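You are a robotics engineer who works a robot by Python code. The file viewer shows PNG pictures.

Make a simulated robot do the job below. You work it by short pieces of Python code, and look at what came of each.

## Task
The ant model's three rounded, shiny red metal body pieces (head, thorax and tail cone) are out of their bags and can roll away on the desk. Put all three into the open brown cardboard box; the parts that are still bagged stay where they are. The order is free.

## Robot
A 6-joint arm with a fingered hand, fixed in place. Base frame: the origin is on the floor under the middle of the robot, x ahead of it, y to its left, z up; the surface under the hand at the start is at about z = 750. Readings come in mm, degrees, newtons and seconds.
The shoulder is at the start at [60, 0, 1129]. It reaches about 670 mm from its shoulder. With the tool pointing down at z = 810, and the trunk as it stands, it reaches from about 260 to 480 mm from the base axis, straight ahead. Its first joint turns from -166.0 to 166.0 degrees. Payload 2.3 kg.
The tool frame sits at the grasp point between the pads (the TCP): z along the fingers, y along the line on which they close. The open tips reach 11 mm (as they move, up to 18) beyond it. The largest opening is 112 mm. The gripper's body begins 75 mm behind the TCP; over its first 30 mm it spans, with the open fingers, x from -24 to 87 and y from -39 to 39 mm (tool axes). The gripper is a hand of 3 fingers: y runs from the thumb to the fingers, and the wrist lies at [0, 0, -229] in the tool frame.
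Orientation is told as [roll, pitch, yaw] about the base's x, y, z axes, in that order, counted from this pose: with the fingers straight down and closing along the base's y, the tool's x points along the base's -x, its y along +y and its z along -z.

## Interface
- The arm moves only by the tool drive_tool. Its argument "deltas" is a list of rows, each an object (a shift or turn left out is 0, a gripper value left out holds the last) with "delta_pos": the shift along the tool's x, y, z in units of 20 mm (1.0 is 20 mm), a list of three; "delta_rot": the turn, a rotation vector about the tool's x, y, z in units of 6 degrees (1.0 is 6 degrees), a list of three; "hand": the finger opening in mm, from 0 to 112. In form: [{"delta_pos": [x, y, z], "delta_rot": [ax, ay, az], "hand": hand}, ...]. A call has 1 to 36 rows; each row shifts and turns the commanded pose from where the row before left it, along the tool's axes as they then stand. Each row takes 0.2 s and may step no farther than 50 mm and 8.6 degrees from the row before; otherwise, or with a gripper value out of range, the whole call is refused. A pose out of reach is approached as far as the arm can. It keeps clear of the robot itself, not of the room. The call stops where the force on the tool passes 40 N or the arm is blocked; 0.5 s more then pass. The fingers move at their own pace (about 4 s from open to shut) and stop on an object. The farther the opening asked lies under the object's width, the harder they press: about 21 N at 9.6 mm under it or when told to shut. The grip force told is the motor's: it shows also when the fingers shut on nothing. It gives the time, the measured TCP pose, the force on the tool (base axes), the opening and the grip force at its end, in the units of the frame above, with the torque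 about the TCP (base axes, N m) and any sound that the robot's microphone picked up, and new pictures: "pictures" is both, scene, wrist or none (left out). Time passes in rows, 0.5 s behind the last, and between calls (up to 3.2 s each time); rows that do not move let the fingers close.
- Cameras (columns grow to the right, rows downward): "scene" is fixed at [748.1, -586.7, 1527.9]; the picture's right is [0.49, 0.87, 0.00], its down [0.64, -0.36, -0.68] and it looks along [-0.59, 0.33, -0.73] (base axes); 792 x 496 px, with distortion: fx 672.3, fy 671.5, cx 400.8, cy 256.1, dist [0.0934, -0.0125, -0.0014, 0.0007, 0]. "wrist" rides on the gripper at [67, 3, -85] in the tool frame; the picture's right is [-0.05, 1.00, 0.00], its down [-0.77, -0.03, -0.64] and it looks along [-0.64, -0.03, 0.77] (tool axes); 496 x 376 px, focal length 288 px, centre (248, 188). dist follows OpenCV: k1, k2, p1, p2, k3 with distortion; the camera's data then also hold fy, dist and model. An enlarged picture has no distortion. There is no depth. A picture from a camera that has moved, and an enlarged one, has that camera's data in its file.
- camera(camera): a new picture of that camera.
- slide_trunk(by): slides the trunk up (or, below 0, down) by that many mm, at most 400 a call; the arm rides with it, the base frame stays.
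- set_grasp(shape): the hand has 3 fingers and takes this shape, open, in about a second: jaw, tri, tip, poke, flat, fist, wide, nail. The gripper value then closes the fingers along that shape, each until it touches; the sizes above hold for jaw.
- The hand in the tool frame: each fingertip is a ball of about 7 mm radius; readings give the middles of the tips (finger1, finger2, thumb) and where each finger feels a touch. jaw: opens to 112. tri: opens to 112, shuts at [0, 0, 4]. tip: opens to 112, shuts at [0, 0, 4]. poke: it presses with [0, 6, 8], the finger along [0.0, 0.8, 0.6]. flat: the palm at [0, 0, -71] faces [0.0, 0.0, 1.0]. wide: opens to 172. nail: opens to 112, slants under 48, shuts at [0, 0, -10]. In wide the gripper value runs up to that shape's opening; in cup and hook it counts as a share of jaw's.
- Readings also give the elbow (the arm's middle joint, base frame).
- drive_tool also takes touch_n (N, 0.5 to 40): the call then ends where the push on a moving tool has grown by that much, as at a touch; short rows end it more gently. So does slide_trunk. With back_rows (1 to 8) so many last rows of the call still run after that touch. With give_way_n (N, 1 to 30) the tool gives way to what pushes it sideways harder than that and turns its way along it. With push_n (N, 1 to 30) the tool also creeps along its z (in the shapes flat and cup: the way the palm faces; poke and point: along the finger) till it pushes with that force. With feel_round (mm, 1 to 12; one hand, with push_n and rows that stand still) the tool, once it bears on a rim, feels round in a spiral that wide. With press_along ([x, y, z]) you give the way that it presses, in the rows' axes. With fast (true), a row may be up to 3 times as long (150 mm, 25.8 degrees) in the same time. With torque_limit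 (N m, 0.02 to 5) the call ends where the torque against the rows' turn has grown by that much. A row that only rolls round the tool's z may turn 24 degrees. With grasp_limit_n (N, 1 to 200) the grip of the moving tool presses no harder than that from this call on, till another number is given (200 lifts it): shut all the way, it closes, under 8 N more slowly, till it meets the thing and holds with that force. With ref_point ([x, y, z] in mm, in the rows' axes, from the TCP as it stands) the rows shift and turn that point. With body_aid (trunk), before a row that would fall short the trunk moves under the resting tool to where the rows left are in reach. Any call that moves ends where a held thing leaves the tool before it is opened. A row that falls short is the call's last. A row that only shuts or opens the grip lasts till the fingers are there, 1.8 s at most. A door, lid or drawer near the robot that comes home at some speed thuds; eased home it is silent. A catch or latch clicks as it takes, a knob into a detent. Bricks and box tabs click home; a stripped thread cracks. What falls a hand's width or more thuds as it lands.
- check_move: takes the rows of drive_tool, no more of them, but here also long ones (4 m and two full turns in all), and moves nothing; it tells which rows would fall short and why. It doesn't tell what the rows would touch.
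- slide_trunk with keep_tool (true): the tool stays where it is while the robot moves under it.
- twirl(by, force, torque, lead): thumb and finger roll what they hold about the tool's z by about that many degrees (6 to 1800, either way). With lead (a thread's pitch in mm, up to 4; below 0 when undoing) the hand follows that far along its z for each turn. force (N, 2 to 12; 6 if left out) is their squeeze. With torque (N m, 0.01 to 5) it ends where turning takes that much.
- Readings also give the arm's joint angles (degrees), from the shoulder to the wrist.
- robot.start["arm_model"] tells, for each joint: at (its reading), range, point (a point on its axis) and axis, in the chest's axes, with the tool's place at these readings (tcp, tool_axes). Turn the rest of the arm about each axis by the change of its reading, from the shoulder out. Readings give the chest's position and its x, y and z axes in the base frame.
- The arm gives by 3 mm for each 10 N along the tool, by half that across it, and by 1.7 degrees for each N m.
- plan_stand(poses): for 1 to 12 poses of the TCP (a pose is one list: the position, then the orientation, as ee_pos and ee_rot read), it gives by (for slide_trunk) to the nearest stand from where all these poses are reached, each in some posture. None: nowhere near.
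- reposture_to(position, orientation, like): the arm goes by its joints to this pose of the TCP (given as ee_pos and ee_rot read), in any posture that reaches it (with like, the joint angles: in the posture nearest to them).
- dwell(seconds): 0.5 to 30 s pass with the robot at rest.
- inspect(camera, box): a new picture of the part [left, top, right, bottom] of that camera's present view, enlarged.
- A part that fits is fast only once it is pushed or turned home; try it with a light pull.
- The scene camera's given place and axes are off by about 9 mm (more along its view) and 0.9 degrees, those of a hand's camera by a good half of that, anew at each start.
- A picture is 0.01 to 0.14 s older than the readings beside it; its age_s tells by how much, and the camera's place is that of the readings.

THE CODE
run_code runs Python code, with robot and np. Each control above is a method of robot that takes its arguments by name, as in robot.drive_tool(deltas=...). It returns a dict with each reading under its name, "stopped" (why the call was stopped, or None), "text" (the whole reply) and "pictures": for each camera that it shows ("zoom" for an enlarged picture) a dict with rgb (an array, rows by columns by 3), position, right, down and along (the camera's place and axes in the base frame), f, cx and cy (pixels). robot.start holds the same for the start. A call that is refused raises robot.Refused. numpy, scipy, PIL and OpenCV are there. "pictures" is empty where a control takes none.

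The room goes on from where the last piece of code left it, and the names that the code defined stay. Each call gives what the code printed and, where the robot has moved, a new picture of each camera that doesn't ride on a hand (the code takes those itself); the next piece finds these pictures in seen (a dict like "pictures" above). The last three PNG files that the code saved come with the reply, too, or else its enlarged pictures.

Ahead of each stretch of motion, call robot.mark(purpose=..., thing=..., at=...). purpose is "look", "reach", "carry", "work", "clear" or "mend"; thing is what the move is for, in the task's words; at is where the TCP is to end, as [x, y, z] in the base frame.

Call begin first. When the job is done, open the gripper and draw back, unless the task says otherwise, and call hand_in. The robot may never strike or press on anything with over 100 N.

Request:
begin()

```text
The code runs in /workdir/runs/start0.
t: 0.0
ee_pos: [260.4, -152.3, 1032.0]
ee_rot: [0.0, 0.0, -0.1]
wrist_force: [-0.5, -1.1, 0.2]
ft_torque: [0.0, -0.05, -0.02]
finger_gap: 112.0
grasp_force: 0.0
shape: jaw
fingertips: [[10.5, 62.7, 5.2], [-9.7, 61.8, 4.5], [-0.6, -63.7, 4.4]]
joint angles: [37.4, 7.6, 0.0, 115.9, -18.1, 66.2, -145.4]
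elbow: [105.6, -39.3, 1354.1]
trunk travel left (down, up): [-484.0, 106.0]
chest position: [-0.9, 1.0, 1130.7]
chest axes: [[1.0, -0.0004, 0.0008], [0.0004, 1.0, -0.0007], [-0.0008, 0.0007, 1.0]]
at 0 s; pictures: scene
```

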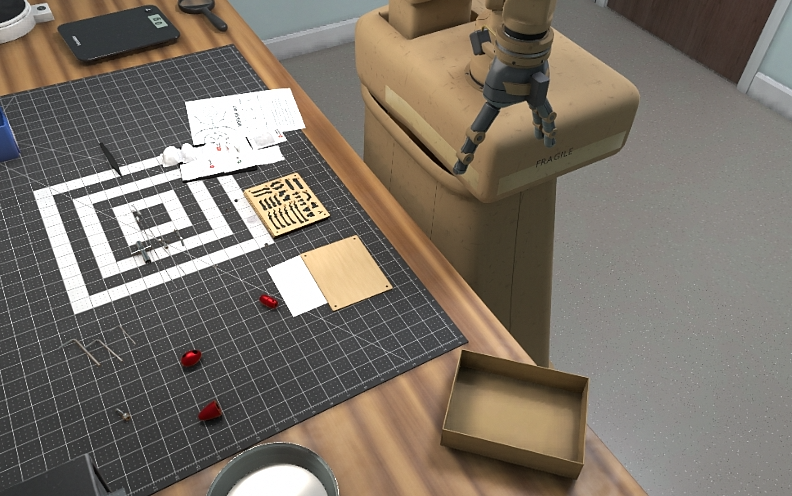

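```python
from PIL import Image
print({k:v for k,v in robot.start.items() if k not in ('pictures','text')})
p=robot.start['pictures']['scene']
print({k:v for k,v in p.items() if k!='rgb'})
r=robot.inspect(camera='scene',box=[150,270,330,440])
Image.fromarray(r['pictures']['zoom']['rgb']).save('z1.png')
r=robot.inspect(camera='scene',box=[420,330,620,490])
Image.fromarray(r['pictures']['zoom']['rgb']).save('z2.png')
w=robot.camera(camera='wrist')
print({k:v for k,v in w['pictures']['wrist'].items() if k!='rgb'})
Image.fromarray(w['pictures']['wrist']['rgb']).save('w0.png')
```

```text
{'stopped': None, 't': 0.0, 'ee_pos': [260.4, -152.3, 1032.0], 'ee_rot': [0.0, 0.0, -0.1], 'wrist_force': [-0.5, -1.1, 0.2], 'ft_torque': [0.0, -0.05, -0.02], 'finger_gap': 112.0, 'grasp_force': 0.0, 'shape': 'jaw', 'fingertips': [[10.5, 62.7, 5.2], [-9.7, 61.8, 4.5], [-0.6, -63.7, 4.4]], 'joint angles': [37.4, 7.6, 0.0, 115.9, -18.1, 66.2, -145.4], 'elbow': [105.6, -39.3, 1354.1], 'trunk travel left (down, up)': [-484.0, 106.0], 'chest position': [-0.9, 1.0, 1130.7], 'chest axes': [[1.0, -0.0004, 0.0008], [0.0004, 1.0, -0.0007], [-0.0008, 0.0007, 1.0]], 'arm_model': {'at': [37.41, 7.64, 0.0, 115.9, -18.07, 66.22, -145.45], 'range': [[-164.0, 164.0], [-84.0, 118.0], [0.0, 0.0], [2.0, 147.0], [-164.0, 164.0], [-164.0, 164.0], [-172.0, 172.0]], 'point': [[60.8, -0.7, -141.2], [60.9, -0.8, 0.1], [68.2, -6.4, 68.1], [108.8, -37.5, 222.8], [166.7, -81.8, 210.4], [261.7, -154.4, 130.9], [261.7, -154.4, 60.9]], 'axis': [[-0.0008, 0.0007, -1.0], [0.6075, 0.7943, 0.0001], [0.0, 0.0, 0.0], [0.6075, 0.7943, 0.0001], [0.6616, -0.506, -0.5534], [0.713, 0.4911, -0.5004], [-0.0007, 0.0006, -1.0]], 'slides': [False, False, False, False, False, False, False], 'tcp': [261.6, -154.3, -97.8], 'tool_axes': [[-1.0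, 0.0005, 0.0007], [0.0005, 1.0, 0.0006], [-0.0007, 0.0006, -1.0]]}}
{'position': array([ 748.1, -586.7, 1527.9]), 'right': array([0.487 , 0.8734, 0.    ]), 'down': array([ 0.6415, -0.3577, -0.6786]), 'along': array([-0.5927,  0.3305, -0.7345]), 'f': 672.3, 'cx': 400.8, 'cy': 256.1, 'fy': 671.5, 'dist': array([ 0.0934, -0.0125, -0.0014,  0.0007,  0.    ]), 'model': 'radial', 'age_s': 0.112}
{'position': array([ 192.6, -149. , 1117.8]), 'right': array([ 0.048 ,  0.9989, -0.0013]), 'down': array([ 0.7696, -0.0362,  0.6375]), 'along': array([ 0.6367, -0.0317, -0.7705]), 'f': 287.6, 'cx': 248.0, 'cy': 188.0, 'age_s': 0.104}
at 0 s; pictures: z1.png, z2.png, w0.png
```

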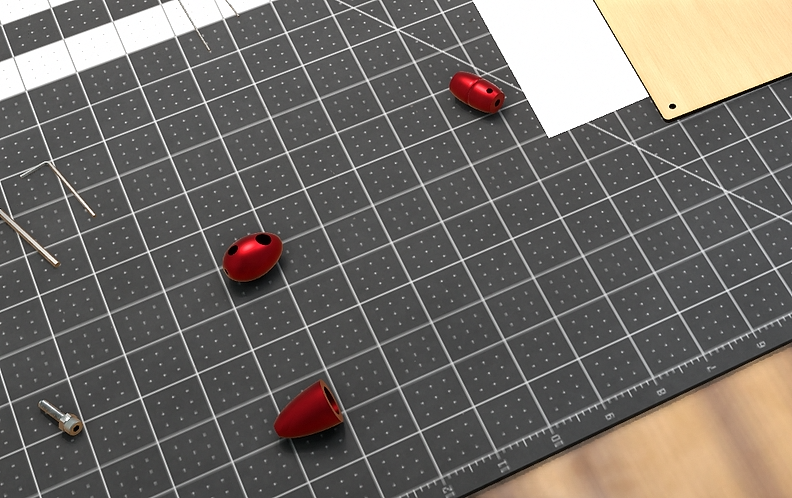

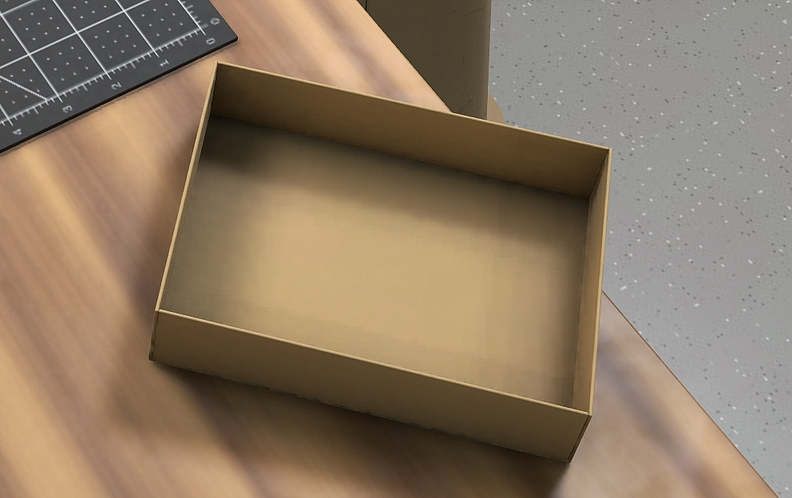

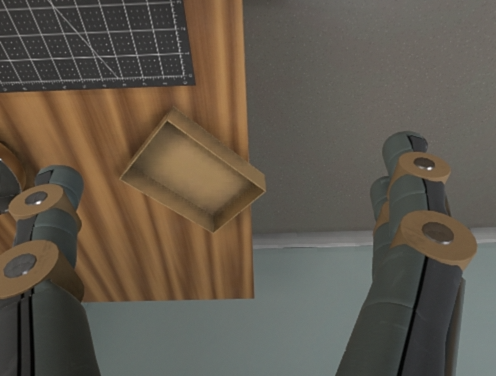

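```python
import cv2
from scipy.spatial.transform import Rotation as R
S=robot.start['pictures']['scene']; W0=w['pictures']['wrist']
def ray(p,u,v):
    if 'dist' in p and p.get('dist') is not None:
        K=np.array([[p['f'],0,p['cx']],[0,p.get('fy',p['f']),p['cy']],[0,0,1]])
        x,y=cv2.undistortPoints(np.array([[[u,v]]],float),K,np.array(p['dist']))[0,0]
    else:
        x=(u-p['cx'])/p['f'];y=(v-p['cy'])/p.get('fy',p['f'])
    d=np.array(p['right'])*x+np.array(p['down'])*y+np.array(p['along'])
    return np.array(p['position'],float),d/np.linalg.norm(d)
def onz(p,u,v,z):
    o,d=ray(p,u,v);return o+d*(z-o[2])/d[2]
def proj(p,X):
    d=np.array(X,float)-p['position'];z=d@p['along']
    return np.array([p['cx']+p['f']*(d@p['right'])/z,p['cy']+p.get('fy',p['f'])*(d@p['down'])/z])
def tri(rs):
    A=np.zeros((3,3));b=np.zeros(3)
    for o,d in rs:
        M=np.eye(3)-np.outer(d,d);A+=M;b+=M@o
    X=np.linalg.solve(A,b)
    return X,[np.linalg.norm(np.cross(X-o,d)) for o,d in rs]
np.set_printoptions(precision=1,suppress=True)
for n,uv in dict(thorax=(268,301),head=(191,358),tail=(210,411)).items(): print(n,onz(S,*uv,760))
for s,ww in [((462,350),(172,110)),((589,377),(265,176)),((583,464),(214,232)),((443,429),(120,179))]:
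    print('box',tri([ray(S,*s),ray(W0,*ww)]))
print('mat',tri([ray(S,467,342),ray(W0,195,85)]))
Z={}
for n,(u,v) in dict(thorax=(268,301),head=(191,358),tail=(210,411)).items():
    r=robot.inspect(camera='scene',box=[u-40,v-25,u+40,v+25]);Z[n]=r['pictures']['zoom']
    Image.fromarray(Z[n]['rgb']).save(n+'.png')
    print({k:v for k,v in Z[n].items() if k!='rgb'})
```

```text
thorax [ 112.1 -454.   760. ]
head [ 154.5 -580.5  760. ]
tail [ 244.8 -583.6  760. ]
box (array([ 337.7, -256.7,  779.5]), [np.float64(6.4481582234528485), np.float64(6.4481582234529995)])
box (array([ 448.6, -139. ,  779.6]), [np.float64(2.6225320749217187), np.float64(2.622532074921667)])
box (array([ 543.6, -228. ,  797.9]), [np.float64(6.518053479657576), np.float64(6.518053479657531)])
box (array([ 430.4, -346.5,  796.1]), [np.float64(4.933119356627558), np.float64(4.933119356627529)])
mat (array([ 316.1, -229.9,  753.2]), [np.float64(8.552957845591928), np.float64(8.55295784559186)])
{'position': array([ 748.1, -586.7, 1527.9]), 'right': array([0.5, 0.9, 0. ]), 'down': array([ 0.6, -0.4, -0.7]), 'along': array([-0.6,  0.3, -0.7]), 'f': 6709.6, 'cx': 1715.5, 'cy': -198.7, 'age_s': 0.112}
{'position': array([ 748.1, -586.7, 1527.9]), 'right': array([0.5, 0.9, 0. ]), 'down': array([ 0.6, -0.4, -0.7]), 'along': array([-0.6,  0.3, -0.7]), 'f': 6709.6, 'cx': 2467.6, 'cy': -760.4, 'age_s': 0.112}
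{'position': array([ 748.1, -586.7, 1527.9]), 'right': array([0.5, 0.9, 0. ]), 'down': array([ 0.6, -0.4, -0.7]), 'along': array([-0.6,  0.3, -0.7]), 'f': 6709.6, 'cx': 2278.3, 'cy': -1283.0, 'age_s': 0.112}
at 0 s; pictures: thorax.png, head.png, tail.png
```

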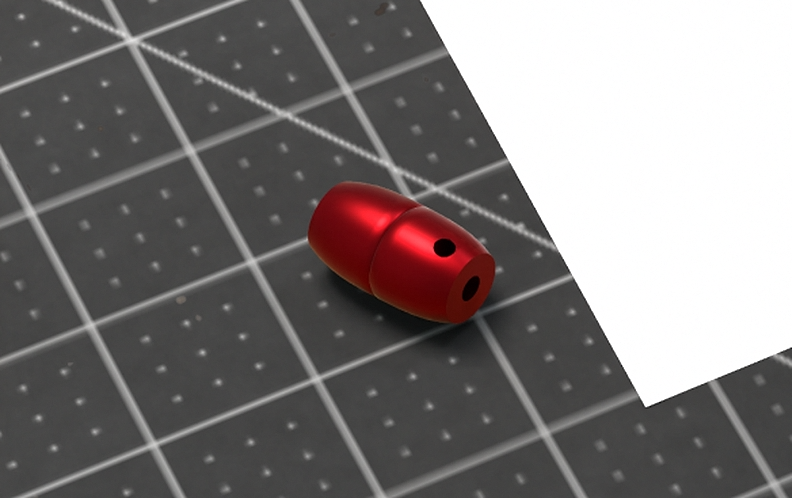

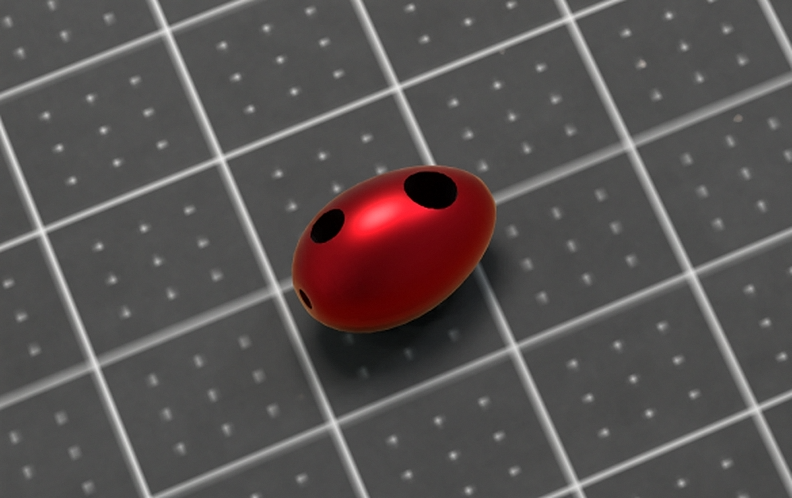

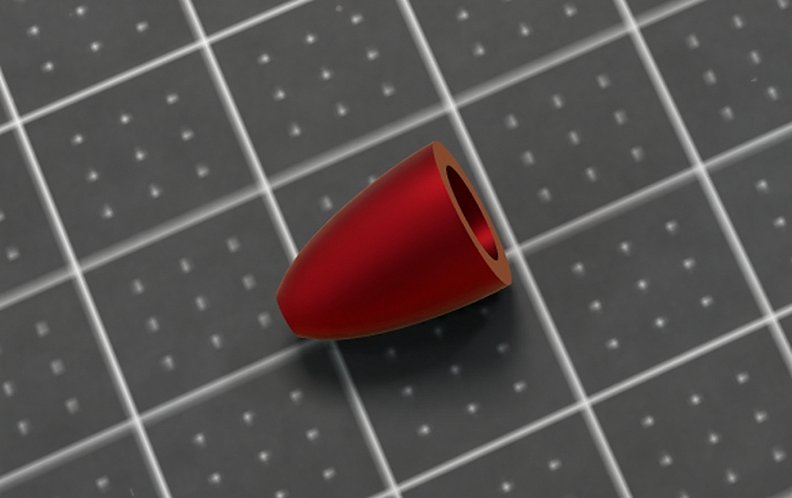

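```python
np.set_printoptions(precision=2,suppress=True)
for uv in [(232,15),(300,88),(400,205),(550,368),(645,492)]: print('edge',onz(S,*uv,750))
for uv in [(243,5),(248,150),(253,295)]: print('edge w',onz(W0,*uv,750))
# grid size
for z in (750,753):
    a=[onz(Z['head'],*uv,z) for uv in [(221,159),(398,89),(333,425),(513,347),(691,272),(631,145)]]
    print(np.array(a),np.linalg.norm(a[0]-a[1]),np.linalg.norm(a[0]-a[2])/2,np.linalg.norm(a[2]-a[4])/2)
print('thorax',onz(Z['thorax'],330,214,761),onz(Z['thorax'],470,288,761))
print('head',onz(Z['head'],304,298,763),onz(Z['head'],488,198,763))
print('tail',onz(Z['tail'],287,318,760),onz(Z['tail'],472,213,765))
r=robot.inspect(camera='scene',box=[330,0,680,380]);Image.fromarray(r['pictures']['zoom']['rgb']).save('a.png')
r=robot.inspect(camera='scene',box=[140,70,340,200]);Image.fromarray(r['pictures']['zoom']['rgb']).save('b.png')
r=robot.inspect(camera='scene',box=[0,300,400,496]);Image.fromarray(r['pictures']['zoom']['rgb']).save('c.png')
```

```text
edge [-727.11 -208.13  750.  ]
edge [-384.71 -189.1   750.  ]
edge [  16.73 -180.43  750.  ]
edge [ 399.84 -160.75  750.  ]
edge [ 588.33 -170.65  750.  ]
edge w [ 238.31 -157.14  750.  ]
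edge w [ 422.82 -160.58  750.  ]
edge w [ 829.7  -168.17  750.  ]
[[ 120.26 -597.    750.  ]
 [ 120.68 -571.71  750.  ]
 [ 170.59 -596.31  750.  ]
 [ 170.36 -571.05  750.  ]
 [ 170.46 -545.72  750.  ]
 [ 145.95 -546.06  750.  ]] 25.299625424628815 25.165356918663747 25.299155130686223
[[ 122.68 -596.96  753.  ]
 [ 123.1  -571.76  753.  ]
 [ 172.81 -596.28  753.  ]
 [ 172.59 -571.11  753.  ]
 [ 172.69 -545.87  753.  ]
 [ 148.27 -546.22  753.  ]] 25.202056487395485 25.06830579286867 25.201588007158662
thorax [ 102.16 -460.1   761.  ] [ 125.2  -447.33  761.  ]
head [ 158.62 -593.58  763.  ] [ 154.94 -566.72  763.  ]
tail [ 247.69 -598.75  760.  ] [ 247.91 -573.25  765.  ]
at 0 s; pictures: a.png, b.png, c.png
```

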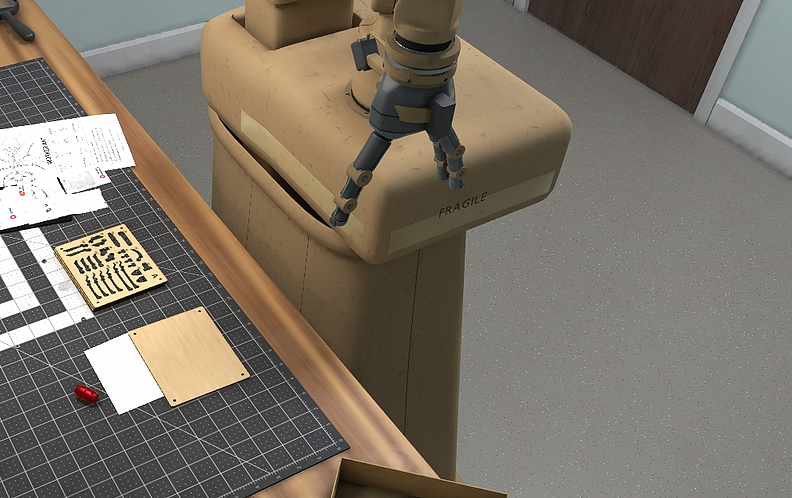

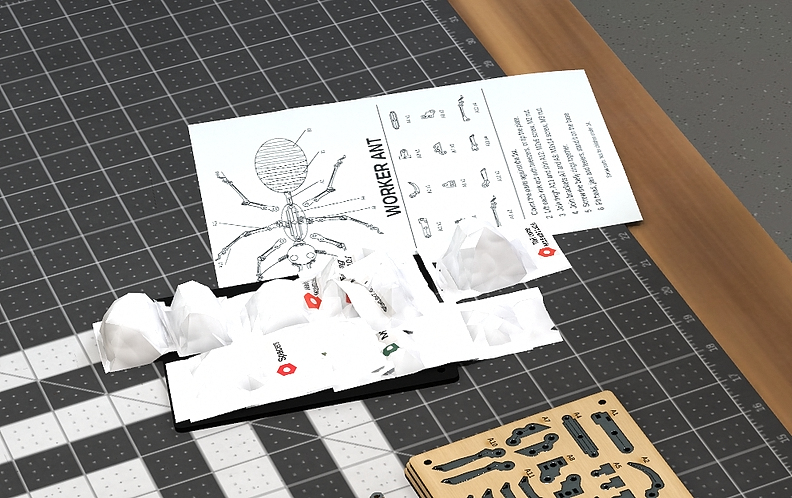

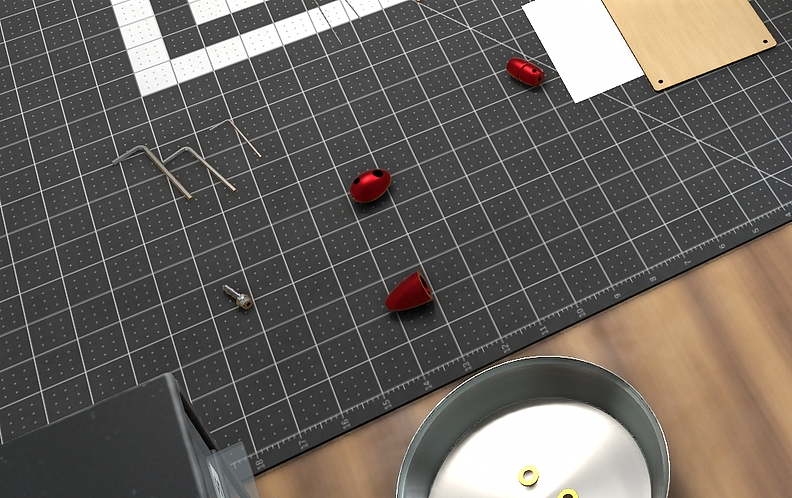

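```python
for z in (860,880,900,920,940,960,990):
    print(z,onz(S,502,197,z),onz(S,625,146,z),onz(S,386,106,z),onz(S,490,203,z), onz(S,636,92,z))
R0=np.diag([-1.,1,-1])
def rot2M(e): return R.from_euler('xyz',e,degrees=True).as_matrix()@R0
def M2rot(M): return R.from_matrix(M@R0.T).as_euler('xyz',degrees=True)
def lean(az,tilt,roll=0):
    # fingers lean toward azimuth az by tilt; roll 0: hand camera on the near side, 180: on the far (upper) side
    return (R.from_euler('z',az,degrees=True)*R.from_euler('y',-tilt,degrees=True)).as_matrix()@R0@R.from_euler('z',roll,degrees=True).as_matrix()
for n,P,az in [('thorax',[113,-454,764],-83),('head',[157,-580,764],-81),('tail',[248,-581,764],-72),('box',[435,-243,775],-33)]:
    for t in (0,10,20,30,35,40,45,50,55,60):
        o=[]
        for roll in (0,180):
            try:
                r=robot.plan_stand(poses=[P+list(M2rot(lean(az,t,roll)))]);o.append(r['text'][:80])
            except robot.Refused as e:o.append(str(e)[:80])
        print(n,t,o)
```

```text
860 [178.27 -98.99 860.  ] [174.98 135.59 860.  ] [-105.57 -139.42  860.  ] [ 180.4  -121.56  860.  ] [ 71.32 250.62 860.  ]
880 [ 195.33 -113.6   880.  ] [192.14 113.96 880.  ] [ -80.01 -152.81  880.  ] [ 197.4  -135.49  880.  ] [ 91.59 225.55 880.  ]
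900 [ 212.39 -128.2   900.  ] [209.3   92.33 900.  ] [ -54.45 -166.21  900.  ] [ 214.4  -149.42  900.  ] [111.86 200.48 900.  ]
920 [ 229.46 -142.81  920.  ] [226.47  70.7  920.  ] [ -28.88 -179.6   920.  ] [ 231.4  -163.34  920.  ] [132.12 175.4  920.  ]
940 [ 246.52 -157.41  940.  ] [243.63  49.07 940.  ] [  -3.32 -192.99  940.  ] [ 248.4  -177.27  940.  ] [152.39 150.33 940.  ]
960 [ 263.58 -172.01  960.  ] [260.79  27.44 960.  ] [  22.24 -206.39  960.  ] [ 265.4 -191.2  960. ] [172.65 125.26 960.  ]
990 [ 289.18 -193.92  990.  ] [286.53  -5.   990.  ] [  60.59 -226.48  990.  ] [ 290.9  -212.09  990.  ] [203.05  87.65 990.  ]
thorax 0 ['by: None', 'by: None']
thorax 10 ['by: -100.0', 'by: -100.0']
thorax 20 ['by: -100.0', 'by: -100.0']
thorax 30 ['by: -100.0', 'by: -100.0']
thorax 35 ['by: -100.0', 'by: -100.0']
thorax 40 ['by: -100.0', 'by: -100.0']
thorax 45 ['by: 0.0', 'by: 0.0']
thorax 50 ['by: 0.0', 'by: 0.0']
thorax 55 ['by: 0.0', 'by: 0.0']
thorax 60 ['by: -100.0', 'by: -100.0']
head 0 ['by: None', 'by: None']
head 10 ['by: None', 'by: None']
head 20 ['by: None', 'by: None']
head 30 ['by: None', 'by: None']
head 35 ['by: None', 'by: None']
head 40 ['by: None', 'by: None']
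head 45 ['by: None', 'by: None']
head 50 ['by: -200.0', 'by: -200.0']
head 55 ['by: -200.0', 'by: -200.0']
head 60 ['by: -200.0', 'by: -200.0']
tail 0 ['by: None', 'by: None']
tail 10 ['by: None', 'by: None']
tail 20 ['by: None', 'by: None']
tail 30 ['by: None', 'by: None']
tail 35 ['by: None', 'by: None']
tail 40 ['by: None', 'by: None']
tail 45 ['by: None', 'by: None']
tail 50 ['by: None', 'by: None']
tail 55 ['by: None', 'by: None']
tail 60 ['by: -200.0', 'by: -200.0']
box 0 ['by: None', 'by: None']
box 10 ['by: -100.0', 'by: -100.0']
box 20 ['by: -100.0', 'by: -100.0']
box 30 ['by: -100.0', 'by: -100.0']
box 35 ['by: 0.0', 'by: 0.0']
box 40 ['by: 0.0', 'by: 0.0']
box 45 ['by: 0.0', 'by: 0.0']
box 50 ['by: 0.0', 'by: 0.0']
box 55 ['by: 0.0', 'by: 0.0']
box 60 ['by: 0.0', 'by: 0.0']
at 0 s; pictures: scene
```

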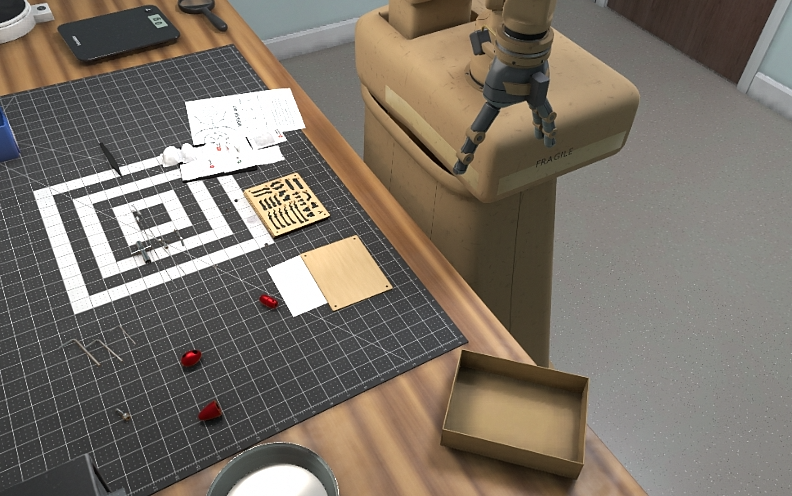

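```python
r=robot.inspect(camera='scene',box=[430,90,590,190]);ZH=r['pictures']['zoom']
st=robot.start
def pose(s): return np.array(s['ee_pos'],float),rot2M(s['ee_rot'])
p0,M0=pose(st)
im=ZH['rgb'].copy()
for t in st['fingertips']:
    X=p0+M0@np.array(t);uv=proj(ZH,X);rad=7*ZH['f']/((X-ZH['position'])@ZH['along'])
    cv2.circle(im,tuple(int(round(a)) for a in uv),int(rad),(0,255,0),1);print(X,uv,rad)
Image.fromarray(im).save('a.png')
r=robot.inspect(camera='wrist',box=[0,0,200,150]);ZW=r['pictures']['zoom'];print({k:v for k,v in ZW.items() if k!='rgb'},ZW['rgb'].shape)
Image.fromarray(ZW['rgb']).save('b.png')
im=cv2.resize(W0['rgb'],None,fx=2,fy=2,interpolation=cv2.INTER_CUBIC)
for t in st['fingertips']:
    X=p0+M0@np.array(t);uv=proj(W0,X);rad=7*W0['f']/((X-W0['position'])@W0['along'])
    cv2.circle(im,tuple(int(round(2*a)) for a in uv),int(2*rad),(0,255,0),1);print(X,uv,rad)
Image.fromarray(im).save('c.png')
print(r['text'])
```

```text
[ 250.01  -89.58 1026.8 ] [632.7  186.74] 28.403509311057412
[ 270.21  -90.52 1027.5 ] [682.08 229.54] 28.849542459951994
[ 260.89 -216.   1027.6 ] [228.17 369.47] 30.184019610815216
{'position': array([ 192.6, -149. , 1117.8]), 'right': array([ 0.05,  1.  , -0.  ]), 'down': array([ 0.77, -0.04,  0.64]), 'along': array([ 0.64, -0.03, -0.77]), 'f': 713.2, 'cx': 615.0, 'cy': 466.2, 'age_s': 0.104} (376, 496, 3)
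[ 250.01  -89.58 1026.8 ] [418.79 144.14] 19.212758336510717
[ 270.21  -90.52 1027.5 ] [400.87 188.11] 17.186983624431328
[ 260.89 -216.   1027.6 ] [ 89.26 181.7 ] 17.490494123611757
2.48 times; it has an f, cx and cy of its own
at 0 s; pictures: a.png, b.png, c.png
```

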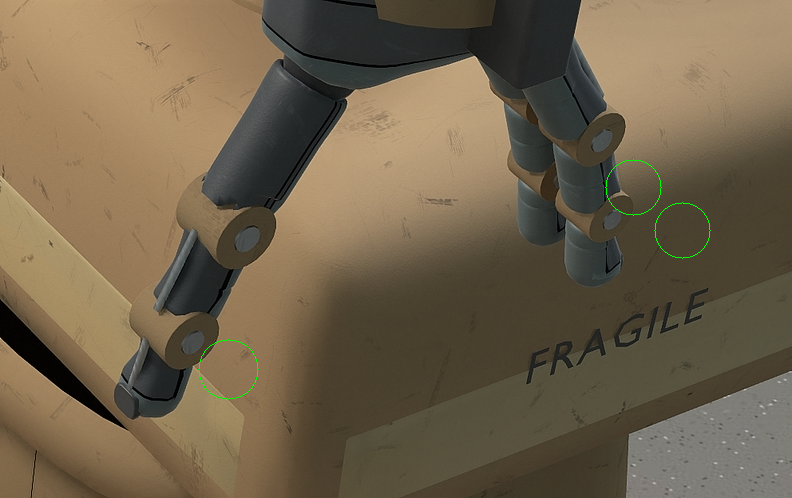

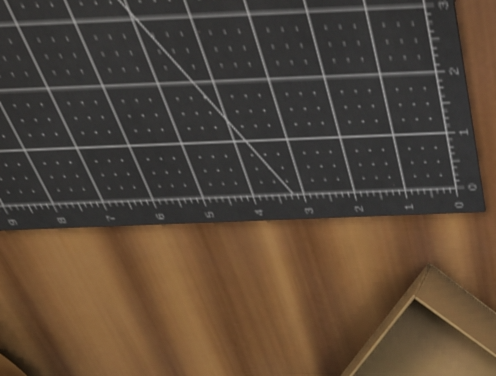

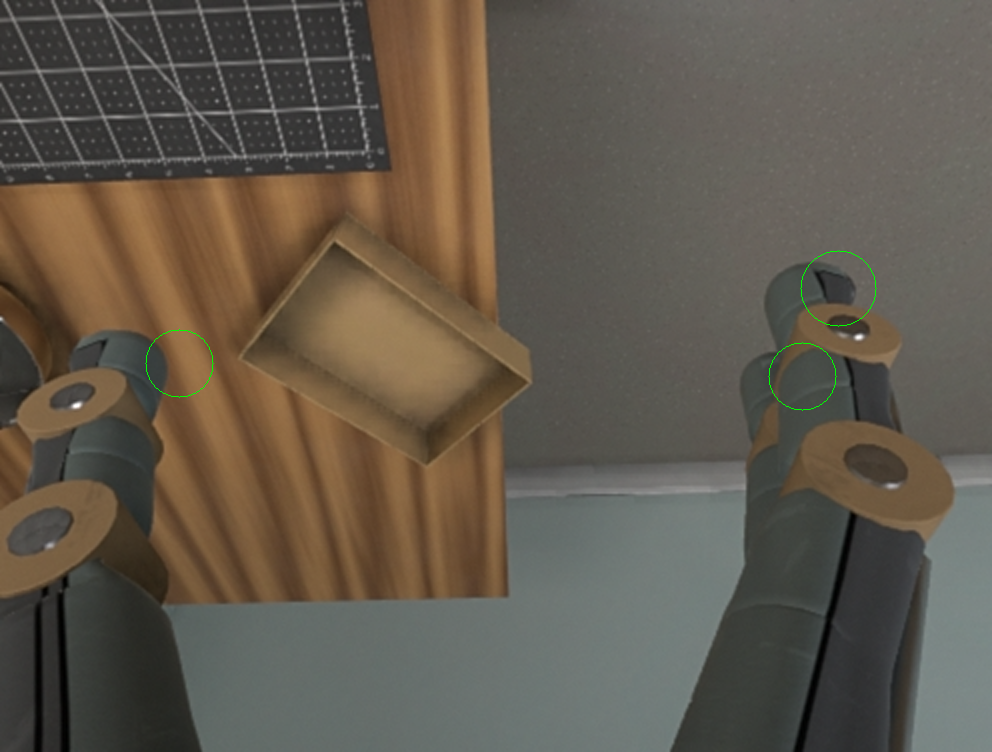

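```python
r=robot.inspect(camera='scene',box=[320,280,480,380]);ZC=r['pictures']['zoom']
Image.fromarray(ZC['rgb']).save('a.png')
r=robot.inspect(camera='wrist',box=[10,140,110,216]);ZT=r['pictures']['zoom']
r=robot.inspect(camera='wrist',box=[340,120,472,220]);ZF=r['pictures']['zoom']
Image.fromarray(np.hstack([ZT['rgb'],ZF['rgb']])).save('b.png')
r=robot.inspect(camera='scene',box=[440,110,570,185]);ZH=r['pictures']['zoom']
Image.fromarray(ZH['rgb']).save('c.png')
```

```text
at 0 s; pictures: a.png, b.png, c.png
```

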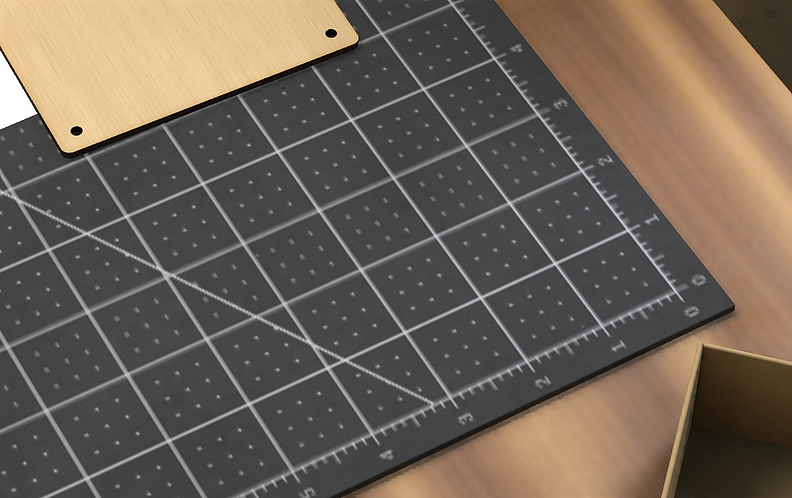

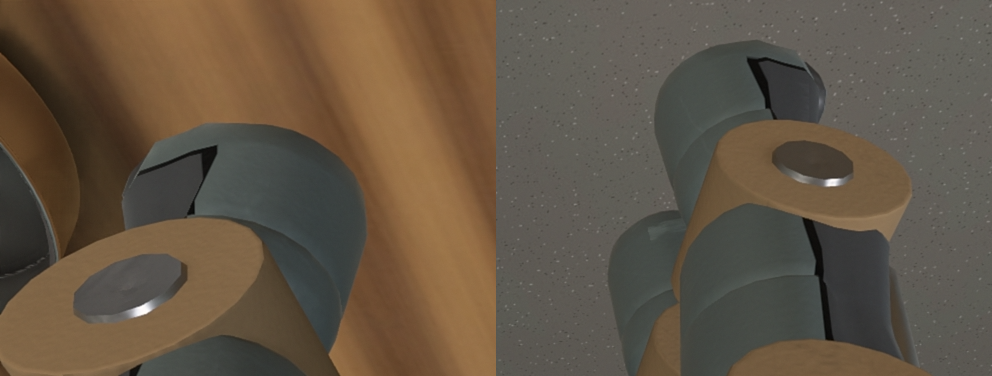

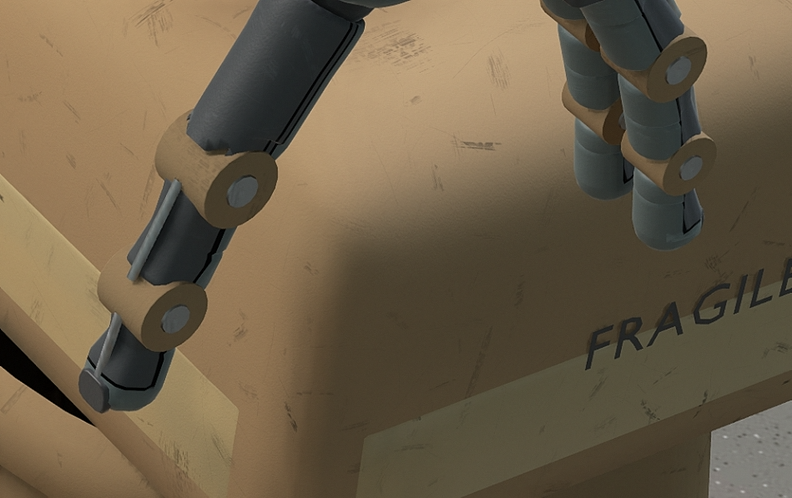

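```python
from scipy.optimize import least_squares
from scipy.ndimage import map_coordinates,gaussian_filter1d
def nrm(p,u,v): return np.array([(u-p['cx'])/p['f'],(v-p['cy'])/p['f']])
def Kof(p): return np.array([[p['f'],0,p['cx']],[0,p['f'],p['cy']],[0,0,1]])
def hp(H,g):
    g=np.asarray(g,float);q=g@H[:,:2].T+H[:,2];return q[...,:2]/q[...,2:]
def detect(p,Hn,win=0.12,irange=range(1,23),jrange=range(1,34)):
    # Hn: grid -> normalised picture coords
    H=Kof(p)@Hn;g=p['rgb'].astype(float).mean(2);h,wd=g.shape;out=[]
    s=np.linspace(-.4,.4,81);A,B=np.meshgrid(s,s,indexing='ij')
    for i in irange:
        for j in jrange:
            if (H@[i,j,1])[2]*np.sign(np.linalg.det(Hn))*SG<=0: continue
            c=hp(H,[[i+a,j+b] for a in(-.4,.4) for b in(-.4,.4)])
            if c.min()<0 or c[:,0].max()>wd-1 or c[:,1].max()>h-1: continue
            if min(np.linalg.norm(c[0]-c[1]),np.linalg.norm(c[0]-c[2]))<10: continue
            q=hp(H,np.stack([i+A,j+B],-1));P=map_coordinates(g,[q[...,1],q[...,0]],order=1)
            med=np.median(P)
            if med>120 or np.percentile(P,80)>med+40: continue
            o=[]
            for ax in (1,0):
                pr=gaussian_filter1d(np.percentile(P,35,axis=ax),1.5);m=np.abs(s)<=win
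                k=np.argmax(np.where(m,pr,-1))
                if pr[k]-np.median(pr)<12 or not(m[k-1] and m[k+1]): break
                o.append(s[k]+0.01*0.5*(pr[k-1]-pr[k+1])/(pr[k-1]-2*pr[k]+pr[k+1]))
            if len(o)==2: out.append([i,j,*hp(Hn,[i+o[0],j+o[1]])])
    return np.array(out).reshape(-1,4)
def fitH(D,th): 
    H,m=cv2.findHomography(D[:,:2],D[:,2:]*1000,cv2.RANSAC,th*1000);return np.diag([.001,.001,1])@H,D[m[:,0]>0]
Hs=cv2.findHomography(np.array([[0,0],[1,1],[4,1],[2,3],[4,3],[3,4]],float),np.array([nrm(ZC,*uv) for uv in [(677,292),(557,264),(328,369),(390,202),(244,242),(276,152)]]))[0]
Hs=cv2.findHomography(np.array([[0,0],[1,1],[4,1],[4,3],[3,4]],float),np.array([nrm(ZC,*uv) for uv in [(677,292),(557,264),(328,369),(244,242),(276,152)]]))[0]
SG=np.sign((Hs@[1,1,1])[2]*np.linalg.det(Hs))
D=detect(ZC,Hs);print(len(D));Hs,D=fitH(D,0.001)
for box in ([200,330,400,455],[120,260,320,385],[40,350,240,475],[0,230,200,355],[230,130,430,255],[0,110,200,235],[100,30,300,155]):
    z=robot.inspect(camera='scene',box=box)['pictures']['zoom']
    d=detect(z,Hs,0.2);Hs,D=fitH(np.vstack([D,d]),0.001);print(len(d),len(D),np.std(hp(Hs,D[:,:2])-D[:,2:])*672)
DS=D
Hw=cv2.findHomography(np.array([[0,0],[1,1],[3,1],[7,1],[2,2],[6,2]],float),np.array([nrm(ZW,*uv) for uv in [(456,187),(393,134),(286,138),(75,148),(323,76),(98,85)]]))[0]
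d=detect(ZW,Hw,0.2);Hw,DW=fitH(d,0.002);print(len(d),len(DW),np.std(hp(Hw,DW[:,:2])-DW[:,2:])*288)
im=ZW['rgb'].copy()
for a in DW:
    uv=hp(Kof(ZW),a[2:]).round().astype(int);cv2.circle(im,tuple(map(int,uv)),3,(0,255,0),1);cv2.putText(im,'%d,%d'%tuple(a[:2]),tuple(map(int,uv)),0,0.4,(255,255,0))
Image.fromarray(im).save('a.png')
```

```text
25
41 66 0.05875257511040337
61 127 0.0574480012919722
50 177 0.06213397419045296
46 223 0.05982537099827391
23 246 0.05836353448802006
83 327 0.052656747928065815
69 396 0.049039235411437336
14 14 0.004300631628622093
at 0 s; pictures: a.png
```

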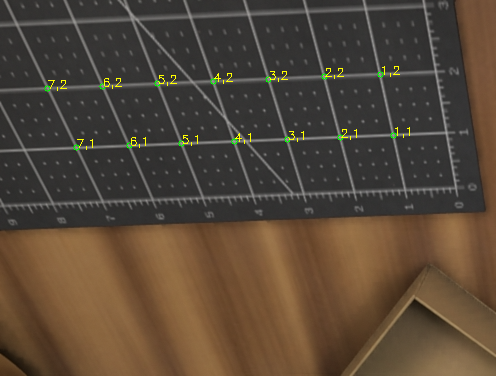

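```python
def camR(p):
    A=np.array([p['right'],p['down'],p['along']],float).T;u,_,vt=np.linalg.svd(A);return u@vt
RS0=camR(S);PS0=np.array(S['position'])
RWt=M0.T@camR(W0);PWt=M0.T@(W0['position']-p0);print(PWt)
views=[dict(p=np.array(W0['position']),R=camR(W0),D=DW)]
tipsS=[(p0+M0@np.array(t),nrm(ZH,*uv)) for t,uv in zip([[10,62.7,4.5],[-10,62.7,4.5],[0,-63.7,3.7]],[(607,166),(666,216),(127,377)])]
tipsW=[(np.array([10,62.7,4.5]),nrm(ZF,730-496,115)),(np.array([-10,62.7,4.5]),nrm(ZF,676-496,278)),(np.array([0,-63.7,3.7]),nrm(ZT,262,215))]
def unpack(x):
    return dict(ps=PS0+x[0:3],Rs=RS0@R.from_rotvec(np.radians(x[3:6])).as_matrix(),dp=x[6:9],dR=R.from_rotvec(np.radians(x[9:12])).as_matrix(),mat=x[12:18])
def matpts(m,G):
    c,s=np.cos(np.radians(m[3])),np.sin(np.radians(m[3]));a=-G[:,1]*m[5];b=-G[:,0]*m[4]
    return np.stack([m[0]+c*a-s*b,m[1]+s*a+c*b,np.full(len(G),m[2])],1)
def pn(p,Rm,X):
    q=(X-p)@Rm;return q[...,:2]/q[...,2:]
ZPR=[752.5,2.0]
def res(x):
    U=unpack(x);r=[x[0:3]/7,x[3:6]/0.6,x[6:9]/4,x[9:12]/0.4,[(x[14]-ZPR[0])/ZPR[1],(x[16]-25.4)/0.4,(x[17]-25.4)/0.4,(x[16]-x[17])/0.2]]
    r.append(((pn(U['ps'],U['Rs'],matpts(U['mat'],DS[:,:2]))-DS[:,2:])*672/0.3).ravel())
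    for X,n in tipsS: r.append((pn(U['ps'],U['Rs'],X)-n)*672/1.0)
    for t,n in tipsW: r.append((pn(PWt+RWt@U['dp'],RWt@U['dR'],t)-n)*288/3.0)
    for k,v in enumerate(views):
        e=x[18+6*k:24+6*k];r+= [e[:3]/0.4,e[3:]/0.08]
        r.append(((pn(v['p']+e[:3]+v['R']@U['dp'],v['R']@U['dR']@R.from_rotvec(np.radians(e[3:])).as_matrix(),matpts(U['mat'],v['D'][:,:2]))-v['D'][:,2:])*288/0.25).ravel())
    return np.concatenate(r)
X=np.zeros(18);X[12:18]=[297,-240,752,0,25.4,25.4]
def solve():
    global X,U
    x=np.zeros(18+6*len(views));x[:min(len(X),len(x))]=X[:len(x)]
    o=least_squares(res,x);X=o.x;U=unpack(X);sd=np.sqrt(np.diag(np.linalg.inv(o.jac.T@o.jac)))
    print('cost',o.cost,'\nscene',X[:6],sd[:6],'\nwrist',X[6:12],sd[6:12],'\nmat',X[12:18],sd[12:18]);print(X[18:].reshape(-1,6))
solve()
def fixS(p):
    q=dict(p);q['position']=U['ps'];q['right'],q['down'],q['along']=U['Rs'].T;return q
def fixW(p):
    q=dict(p);A=camR(p);q['position']=np.array(p['position'])+A@U['dp'];q['right'],q['down'],q['along']=(A@U['dR']).T;return q
Sf=fixS(S);Wf=fixW(W0)
for uv in [(232,15),(300,88),(400,205),(550,368),(645,492)]: print('edge',onz(Sf,*uv,750))
for uv in [(243,5),(248,150),(253,295)]: print('edge w',onz(Wf,*uv,750))
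for s,ww in [((462,350),(166.5,120.5)),((589,377),(265,190.5)),((583,464),(214,232)),((443,429),(120,179))]:
    print('box',tri([ray(Sf,*s),ray(Wf,*ww)]))
for z in (860,880,900,920):
    print(z,onz(Sf,502,197,z),onz(Sf,625,146,z),onz(Sf,386,106,z),onz(Sf,490,203,z))
for n,uv in dict(thorax=(268,301),head=(191,358),tail=(210,411)).items(): print(n,onz(Sf,*uv,762))
r=robot.inspect(camera='scene',box=[340,30,660,230]);ZB=r['pictures']['zoom'];Image.fromarray(ZB['rgb']).save('a.png')
```

```text
[ 67.81   3.18 -85.8 ]
cost 25.709784126425003 
scene [ 11.65 -14.54   3.22   0.94   1.71  -0.24] [3.48 3.19 2.67 0.02 0.18 0.19] 
wrist [ 6.36 -1.18  3.43  0.31  0.57 -0.22] [0.9  0.84 1.02 0.26 0.25 0.23] 
mat [ 307.11 -224.17  754.63   -0.07   25.27   25.28] [1.2  1.04 1.49 0.26 0.11 0.12]
[[-0.02  0.03 -0.11  0.02  0.02 -0.  ]]
edge [-745.84 -164.1   750.  ]
edge [-394.41 -150.85  750.  ]
edge [  17.42 -149.51  750.  ]
edge [ 409.73 -136.38  750.  ]
edge [ 602.37 -150.27  750.  ]
edge w [ 237.64 -148.37  750.  ]
edge w [ 419.76 -150.04  750.  ]
edge w [ 818.04 -153.7   750.  ]
box (array([ 348.35, -246.42,  791.48]), [np.float64(0.20918706523039957), np.float64(0.2091870652304654)])
box (array([ 463.74, -126.69,  792.29]), [np.float64(0.46833751934472084), np.float64(0.46833751934459705)])
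box (array([ 551.46, -212.1 ,  790.13]), [np.float64(0.20700559991641837), np.float64(0.20700559991640993)])
box (array([ 434.59, -331.85,  791.11]), [np.float64(0.05321273790523081), np.float64(0.05321273790525477)])
860 [180.39 -68.87 860.  ] [174.96 180.94 860.  ] [-111.92 -105.79  860.  ] [182.78 -92.65 860.  ]
880 [197.65 -84.73 880.  ] [192.38 157.63 880.  ] [ -85.94 -120.56  880.  ] [ 199.97 -107.81  880.  ]
900 [ 214.92 -100.6   900.  ] [209.81 134.32 900.  ] [ -59.97 -135.32  900.  ] [ 217.17 -122.96  900.  ]
920 [ 232.18 -116.46  920.  ] [227.24 111.01 920.  ] [ -33.99 -150.09  920.  ] [ 234.36 -138.12  920.  ]
thorax [ 118.74 -433.42  762.  ]
head [ 162.27 -561.9   762.  ]
tail [ 253.13 -566.63  762.  ]
at 0 s; pictures: a.png
```

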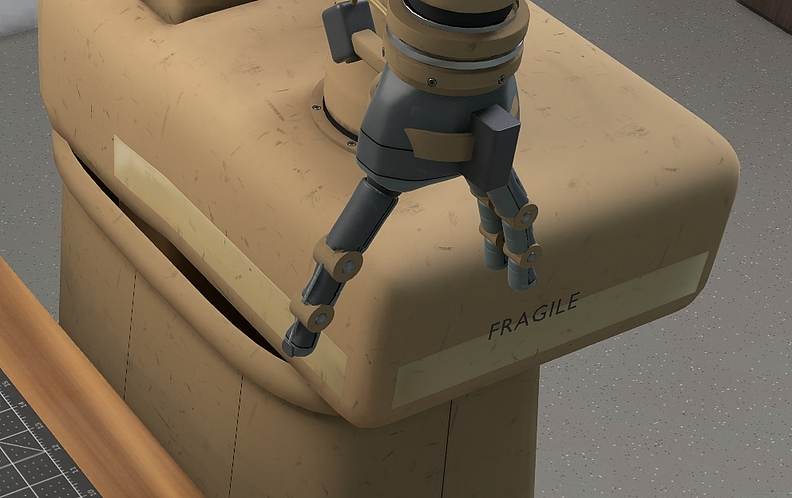

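```python
ZBf=fixS(ZB)
def onax(p,u,v,ax,val):
    o,d=ray(p,u,v);return o+d*(val-o[ax])/d[ax]
for x in (220,225,230,235):
    print(x,[onax(ZBf,*uv,0,x) for uv in [(393,410),(700,290),(397,358),(708,252)]])
for y in (-130,-140,-150):
    print(y,[onax(ZBf,*uv,1,y) for uv in [(343,402),(347,352),(115,178),(114,135),(200,335),(200,295),(100,235),(240,375)]])
r=robot.inspect(camera='scene',box=[340,70,600,380]);ZB2=fixS(r['pictures']['zoom'])
Image.fromarray(np.clip(255*(ZB2['rgb']/255.)**0.65,0,255).astype('uint8')).save('a.png')
Image.fromarray(np.clip(255*(W0['rgb']/255.)**0.65,0,255).astype('uint8')).save('b.png')
```

```text
220 [array([ 220.  , -114.34,  912.3 ]), array([220.  , 115.42, 912.85]), array([ 220.  , -117.78,  951.03]), array([220.  , 111.55, 942.26])]
225 [array([ 225.  , -118.85,  918.03]), array([225.  , 108.78, 918.58]), array([ 225.  , -122.26,  956.41]), array([225.  , 104.95, 947.71])]
230 [array([ 230.  , -123.36,  923.76]), array([230.  , 102.14, 924.3 ]), array([ 230.  , -126.74,  961.78]), array([230.  ,  98.35, 953.17])]
235 [array([ 235.  , -127.87,  929.49]), array([235.  ,  95.5 , 930.03]), array([ 235.  , -131.21,  967.15]), array([235.  ,  91.75, 958.62])]
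-130 [array([ 194.79, -130.  ,  905.47]), array([ 192.22, -130.  ,  939.98]), array([ -69.69, -130.  ,  899.51]), array([ -71.58, -130.  ,  931.07]), array([  43.43, -130.  ,  847.12]), array([  40.79, -130.  ,  877.43]), array([ -89.97, -130.  ,  841.34]), array([  91.65, -130.  ,  849.2 ])]
-140 [array([ 206.78, -140.  ,  918.74]), array([ 204.26, -140.  ,  952.53]), array([ -52.09, -140.  ,  912.91]), array([ -53.94, -140.  ,  943.81]), array([  58.63, -140.  ,  861.63]), array([  56.04, -140.  ,  891.3 ]), array([ -71.94, -140.  ,  855.98]), array([ 105.83, -140.  ,  863.67])]
-150 [array([ 218.77, -150.  ,  932.02]), array([ 216.3 , -150.  ,  965.07]), array([ -34.49, -150.  ,  926.31]), array([ -36.3 , -150.  ,  956.54]), array([  73.83, -150.  ,  876.15]), array([  71.3 , -150.  ,  905.17]), array([ -53.91, -150.  ,  870.62]), array([ 120.  , -150.  ,  878.15])]
at 0 s; pictures: a.png, b.png
```

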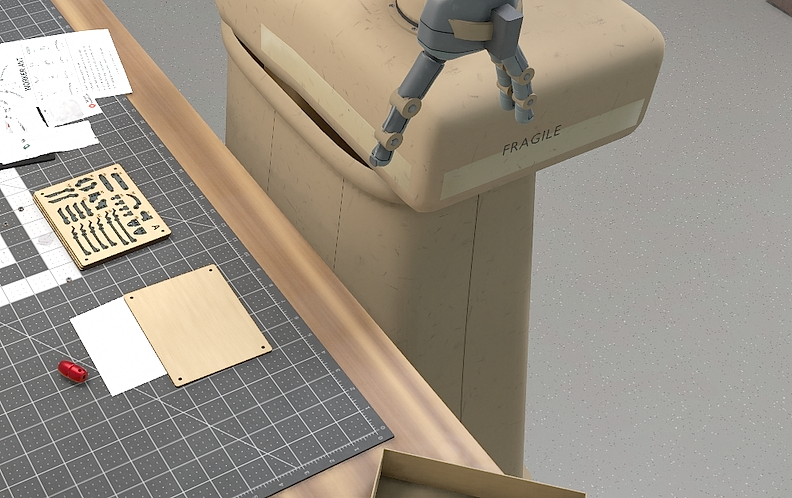

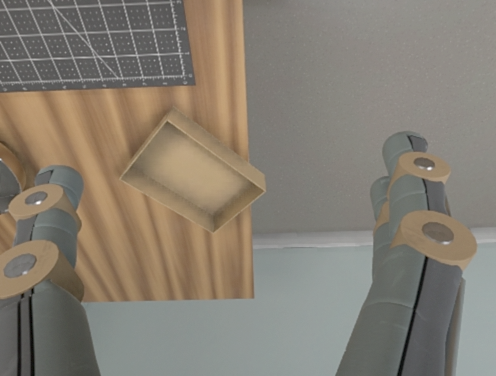

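```python
AM=st['arm_model'];AT=np.array(AM['at']);AP=np.array(AM['point']);AX=np.array(AM['axis']);JI=[0,1,3,4,5,6]
TA=np.array(AM['tool_axes']).T
def fk(q,chest):
    p=np.array(AM['tcp'],float);M=TA.copy()
    for j in JI[::-1]:
        Rj=R.from_rotvec(AX[j]/np.linalg.norm(AX[j])*np.radians(q[j]-AT[j])).as_matrix();p=AP[j]+Rj@(p-AP[j]);M=Rj@M
    return p+chest,M
def ik(p,M,q0,chest):
    def f(x):
        q=np.zeros(7);q[JI]=x;a,b=fk(q,chest)
        return np.r_[a-p,200*R.from_matrix(b@M.T).as_rotvec(),0.002*(x-np.array(q0)[JI])]
    o=least_squares(f,np.array(q0,float)[JI]);q=np.zeros(7);q[JI]=o.x;return q,np.linalg.norm(o.fun[:6])
def redmask(p,near=None):
    a=p['rgb'].astype(int);m=((a[...,0]>a[...,1]*1.55+6)&(a[...,0]>a[...,2]*1.5+6)&(a[...,0]>28)).astype('uint8')
    core=(a[...,0]>a[...,1]*3+15)
    n,lab,stt,cen=cv2.connectedComponentsWithStats(m)
    c=[k for k in range(1,n) if core[lab==k].sum()>40]
    k=max(c,key=lambda k:core[lab==k].sum()) if near is None else min(c,key=lambda k:np.linalg.norm(cen[k]-near))
    return cv2.convexHull(np.argwhere(lab==k)[:,::-1].astype('int32'))[:,0]
TH=np.linspace(0,2*np.pi,48,endpoint=False);DIRS=np.stack([np.cos(TH),np.sin(TH)],1)
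def profile(n,sh):
    L,Rr,e=sh
    if n=='head':
        s=-np.cos(np.linspace(0,np.pi,41));return s*L/2,Rr*np.sqrt(np.clip(1-s*s,0,1))*(1+e*s)
    s=np.linspace(-1,1,41)
    if n=='thorax': return s*L/2,Rr*(1-e*s*s)
    t=(s+1)/2;return s*L/2,Rr*np.sqrt(np.clip(1-e*t**1.8,0,1))
def axis_of(az,el):
    az,el=np.radians([az,el]);return np.array([np.cos(az)*np.cos(el),np.sin(az)*np.cos(el),np.sin(el)])
def surf(n,x):
    s,r=profile(n,x[4:7]);a=axis_of(x[2],x[3]);u=np.cross(a,[0,0,1]);u/=np.linalg.norm(u);v=np.cross(a,u)
    P=(s[:,None,None]*a+r[:,None,None]*(DIRS[None,:,0:1]*u+DIRS[None,:,1:2]*v)).reshape(-1,3)
    c=np.array([x[0],x[1],U['mat'][2]-P[:,2].min()]);return P+c,c
def projN(p,P):
    d=P-p['position'];z=d@p['along'];return np.stack([p['cx']+p['f']*(d@p['right'])/z,p['cy']+p['f']*(d@p['down'])/z],-1)
def fitobj(n,x0,pics):
    sup=[(redmask(p,projN(p,surf(n,x0)[1]))@DIRS.T).max(0) for p in pics]
    def f(x):
        P,c=surf(n,x)
        return np.concatenate([((projN(p,P)@DIRS.T).max(0)-s)*((c-p['position'])@p['along'])/p['f'] for p,s in zip(pics,sup)]+[[(x[3]-EL[n])*(0.3 if n!='tail' else 0.05)]])
    o=least_squares(f,x0);print(n,o.x,'centre',surf(n,o.x)[1],'rms',np.sqrt(np.mean(o.fun**2)).round(2));return o.x
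EL=dict(thorax=0,head=0,tail=-12)
OB=dict(thorax=[119,-433,29,0,27,8,.3],head=[162,-562,-83,0,30,10.5,0],tail=[253,-567,-90,-12,27,11,.9])
for n in OB: OB[n]=fitobj(n,np.array(OB[n],float),[fixS(Z[n])])
for uv in [(208,495),(230,460),(275,442),(320,458),(339,492)]: print('dish',onz(Sf,*uv,780))
ch=np.array(st['chest position'])+[0,0,-118]
q0=[80,60,0,50,-5,20,80]
for n,P,azs in [('head',[162,-562,766],(-80,-84)),('tail',[253,-563,766],(-71,-78,-82,-86,-90))]:
  for az in azs:
    for t in (40,44,48,52,56,60):
        M=lean(az,t,180);q,e=ik(np.array(P),M,q0,ch);wr=np.array(P)-229*M[:,2]
        if e<3: print(n,az,t,q.round(0),round(e,1),np.linalg.norm(wr-ch-AP[1]).round(0))
```

```text
thorax [ 120.01 -432.88   28.54    0.07   26.09    7.59    0.27] centre [ 120.01 -432.88  762.22] rms 0.07
head [ 163.75 -561.66  -79.36    0.01   28.37    9.79    0.1 ] centre [ 163.75 -561.66  764.47] rms 0.05
tail [ 255.   -569.03  -91.67  -12.06   26.02   10.22    0.93] centre [ 255.   -569.03  763.19] rms 0.04
dish [ 366.97 -604.04  780.  ]
dish [ 339.23 -568.53  780.  ]
dish [ 344.07 -514.23  780.  ]
dish [ 389.63 -476.1   780.  ]
dish [ 437.88 -474.88  780.  ]
head -80 40 [80. 78.  0. 44. -6. 20. 86.] 0.0 430.0
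head -80 44 [80. 76.  0. 53. -4.  8. 90.] 0.0 420.0
head -80 48 [80. 75.  0. 59.  9. -2. 83.] 0.0 412.0
head -80 52 [ 80.  75.   0.  64.   5. -12.  92.] 0.0 405.0
head -80 56 [ 80.  75.   0.  67.   6. -21.  95.] 0.0 400.0
head -80 60 [ 80.  76.   0.  69.   8. -30.  97.] 0.0 396.0
head -84 40 [ 78.  79.   0.  43. -17.  21. 100.] 0.0 431.0
head -84 44 [ 78.  76.   0.  52. -31.  10. 120.] 0.0 421.0
head -84 48 [78. 75.  0. 59. 72. -6. 25.] 0.0 413.0
head -84 52 [ 78.  75.   0.  63.  30. -13.  71.] 0.0 406.0
head -84 56 [ 78.  75.   0.  67.  22. -21.  83.] 0.0 400.0
head -84 60 [ 77.  76.   0.  69.  21. -30.  89.] 0.0 397.0
tail -71 44 [71. 93.  0. 16. -8. 31. 82.] 0.1 444.0
tail -71 48 [71. 84.  0. 38. -2. 11. 86.] 0.0 435.0
tail -71 52 [ 71.  82.   0.  46. -22.  -0. 112.] 0.0 428.0
tail -71 56 [ 71.  82.   0.  51.   2. -10.  93.] 0.0 423.0
tail -71 60 [ 71.  82.   0.  54.   4. -19.  95.] 0.0 418.0
tail -78 44 [ 69.  93.   0.  16. -22.  33. 101.] 1.4 445.0
tail -78 48 [ 68.  85.   0.  36. -36.  16. 124.] 0.0 437.0
tail -78 52 [ 68.  83.   0.  44. 101.  -9.  -0.] 0.0 430.0
tail -78 56 [ 68.  82.   0.  49.  51. -13.  51.] 0.0 424.0
tail -78 60 [ 68.  83.   0.  53.  36. -21.  71.] 0.0 421.0
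tail -82 48 [ 67.  87.   0.  31. -44.  21. 132.] 0.0 440.0
tail -82 52 [ 66.  84.   0.  41. -78.  15. 170.] 0.0 433.0
tail -82 56 [ 66.  84.   0.  47.  72. -16.  36.] 0.0 427.0
tail -82 60 [ 66.  84.   0.  50.  53. -22.  58.] 0.0 424.0
tail -86 48 [ 65.  92.   0.  22. -45.  29. 132.] 0.0 443.0
tail -86 52 [ 65.  87.   0.  36. -73.  21. 165.] 0.0 437.0
tail -86 56 [ 64.  85.   0.  43.  88. -21.  25.] 0.0 431.0
tail -86 60 [ 64.  86.   0.  46.  69. -25.  47.] 0.0 428.0
tail -90 52 [ 63.  91.   0.  27. -66.  28. 157.] 0.0 442.0
tail -90 56 [ 63.  88.   0.  36. -90.  26. 182.] 0.0 437.0
tail -90 60 [ 62.  88.   0.  40.  85. -28.  36.] 0.0 433.0
at 0 s; pictures: none, as the robot has not moved
```

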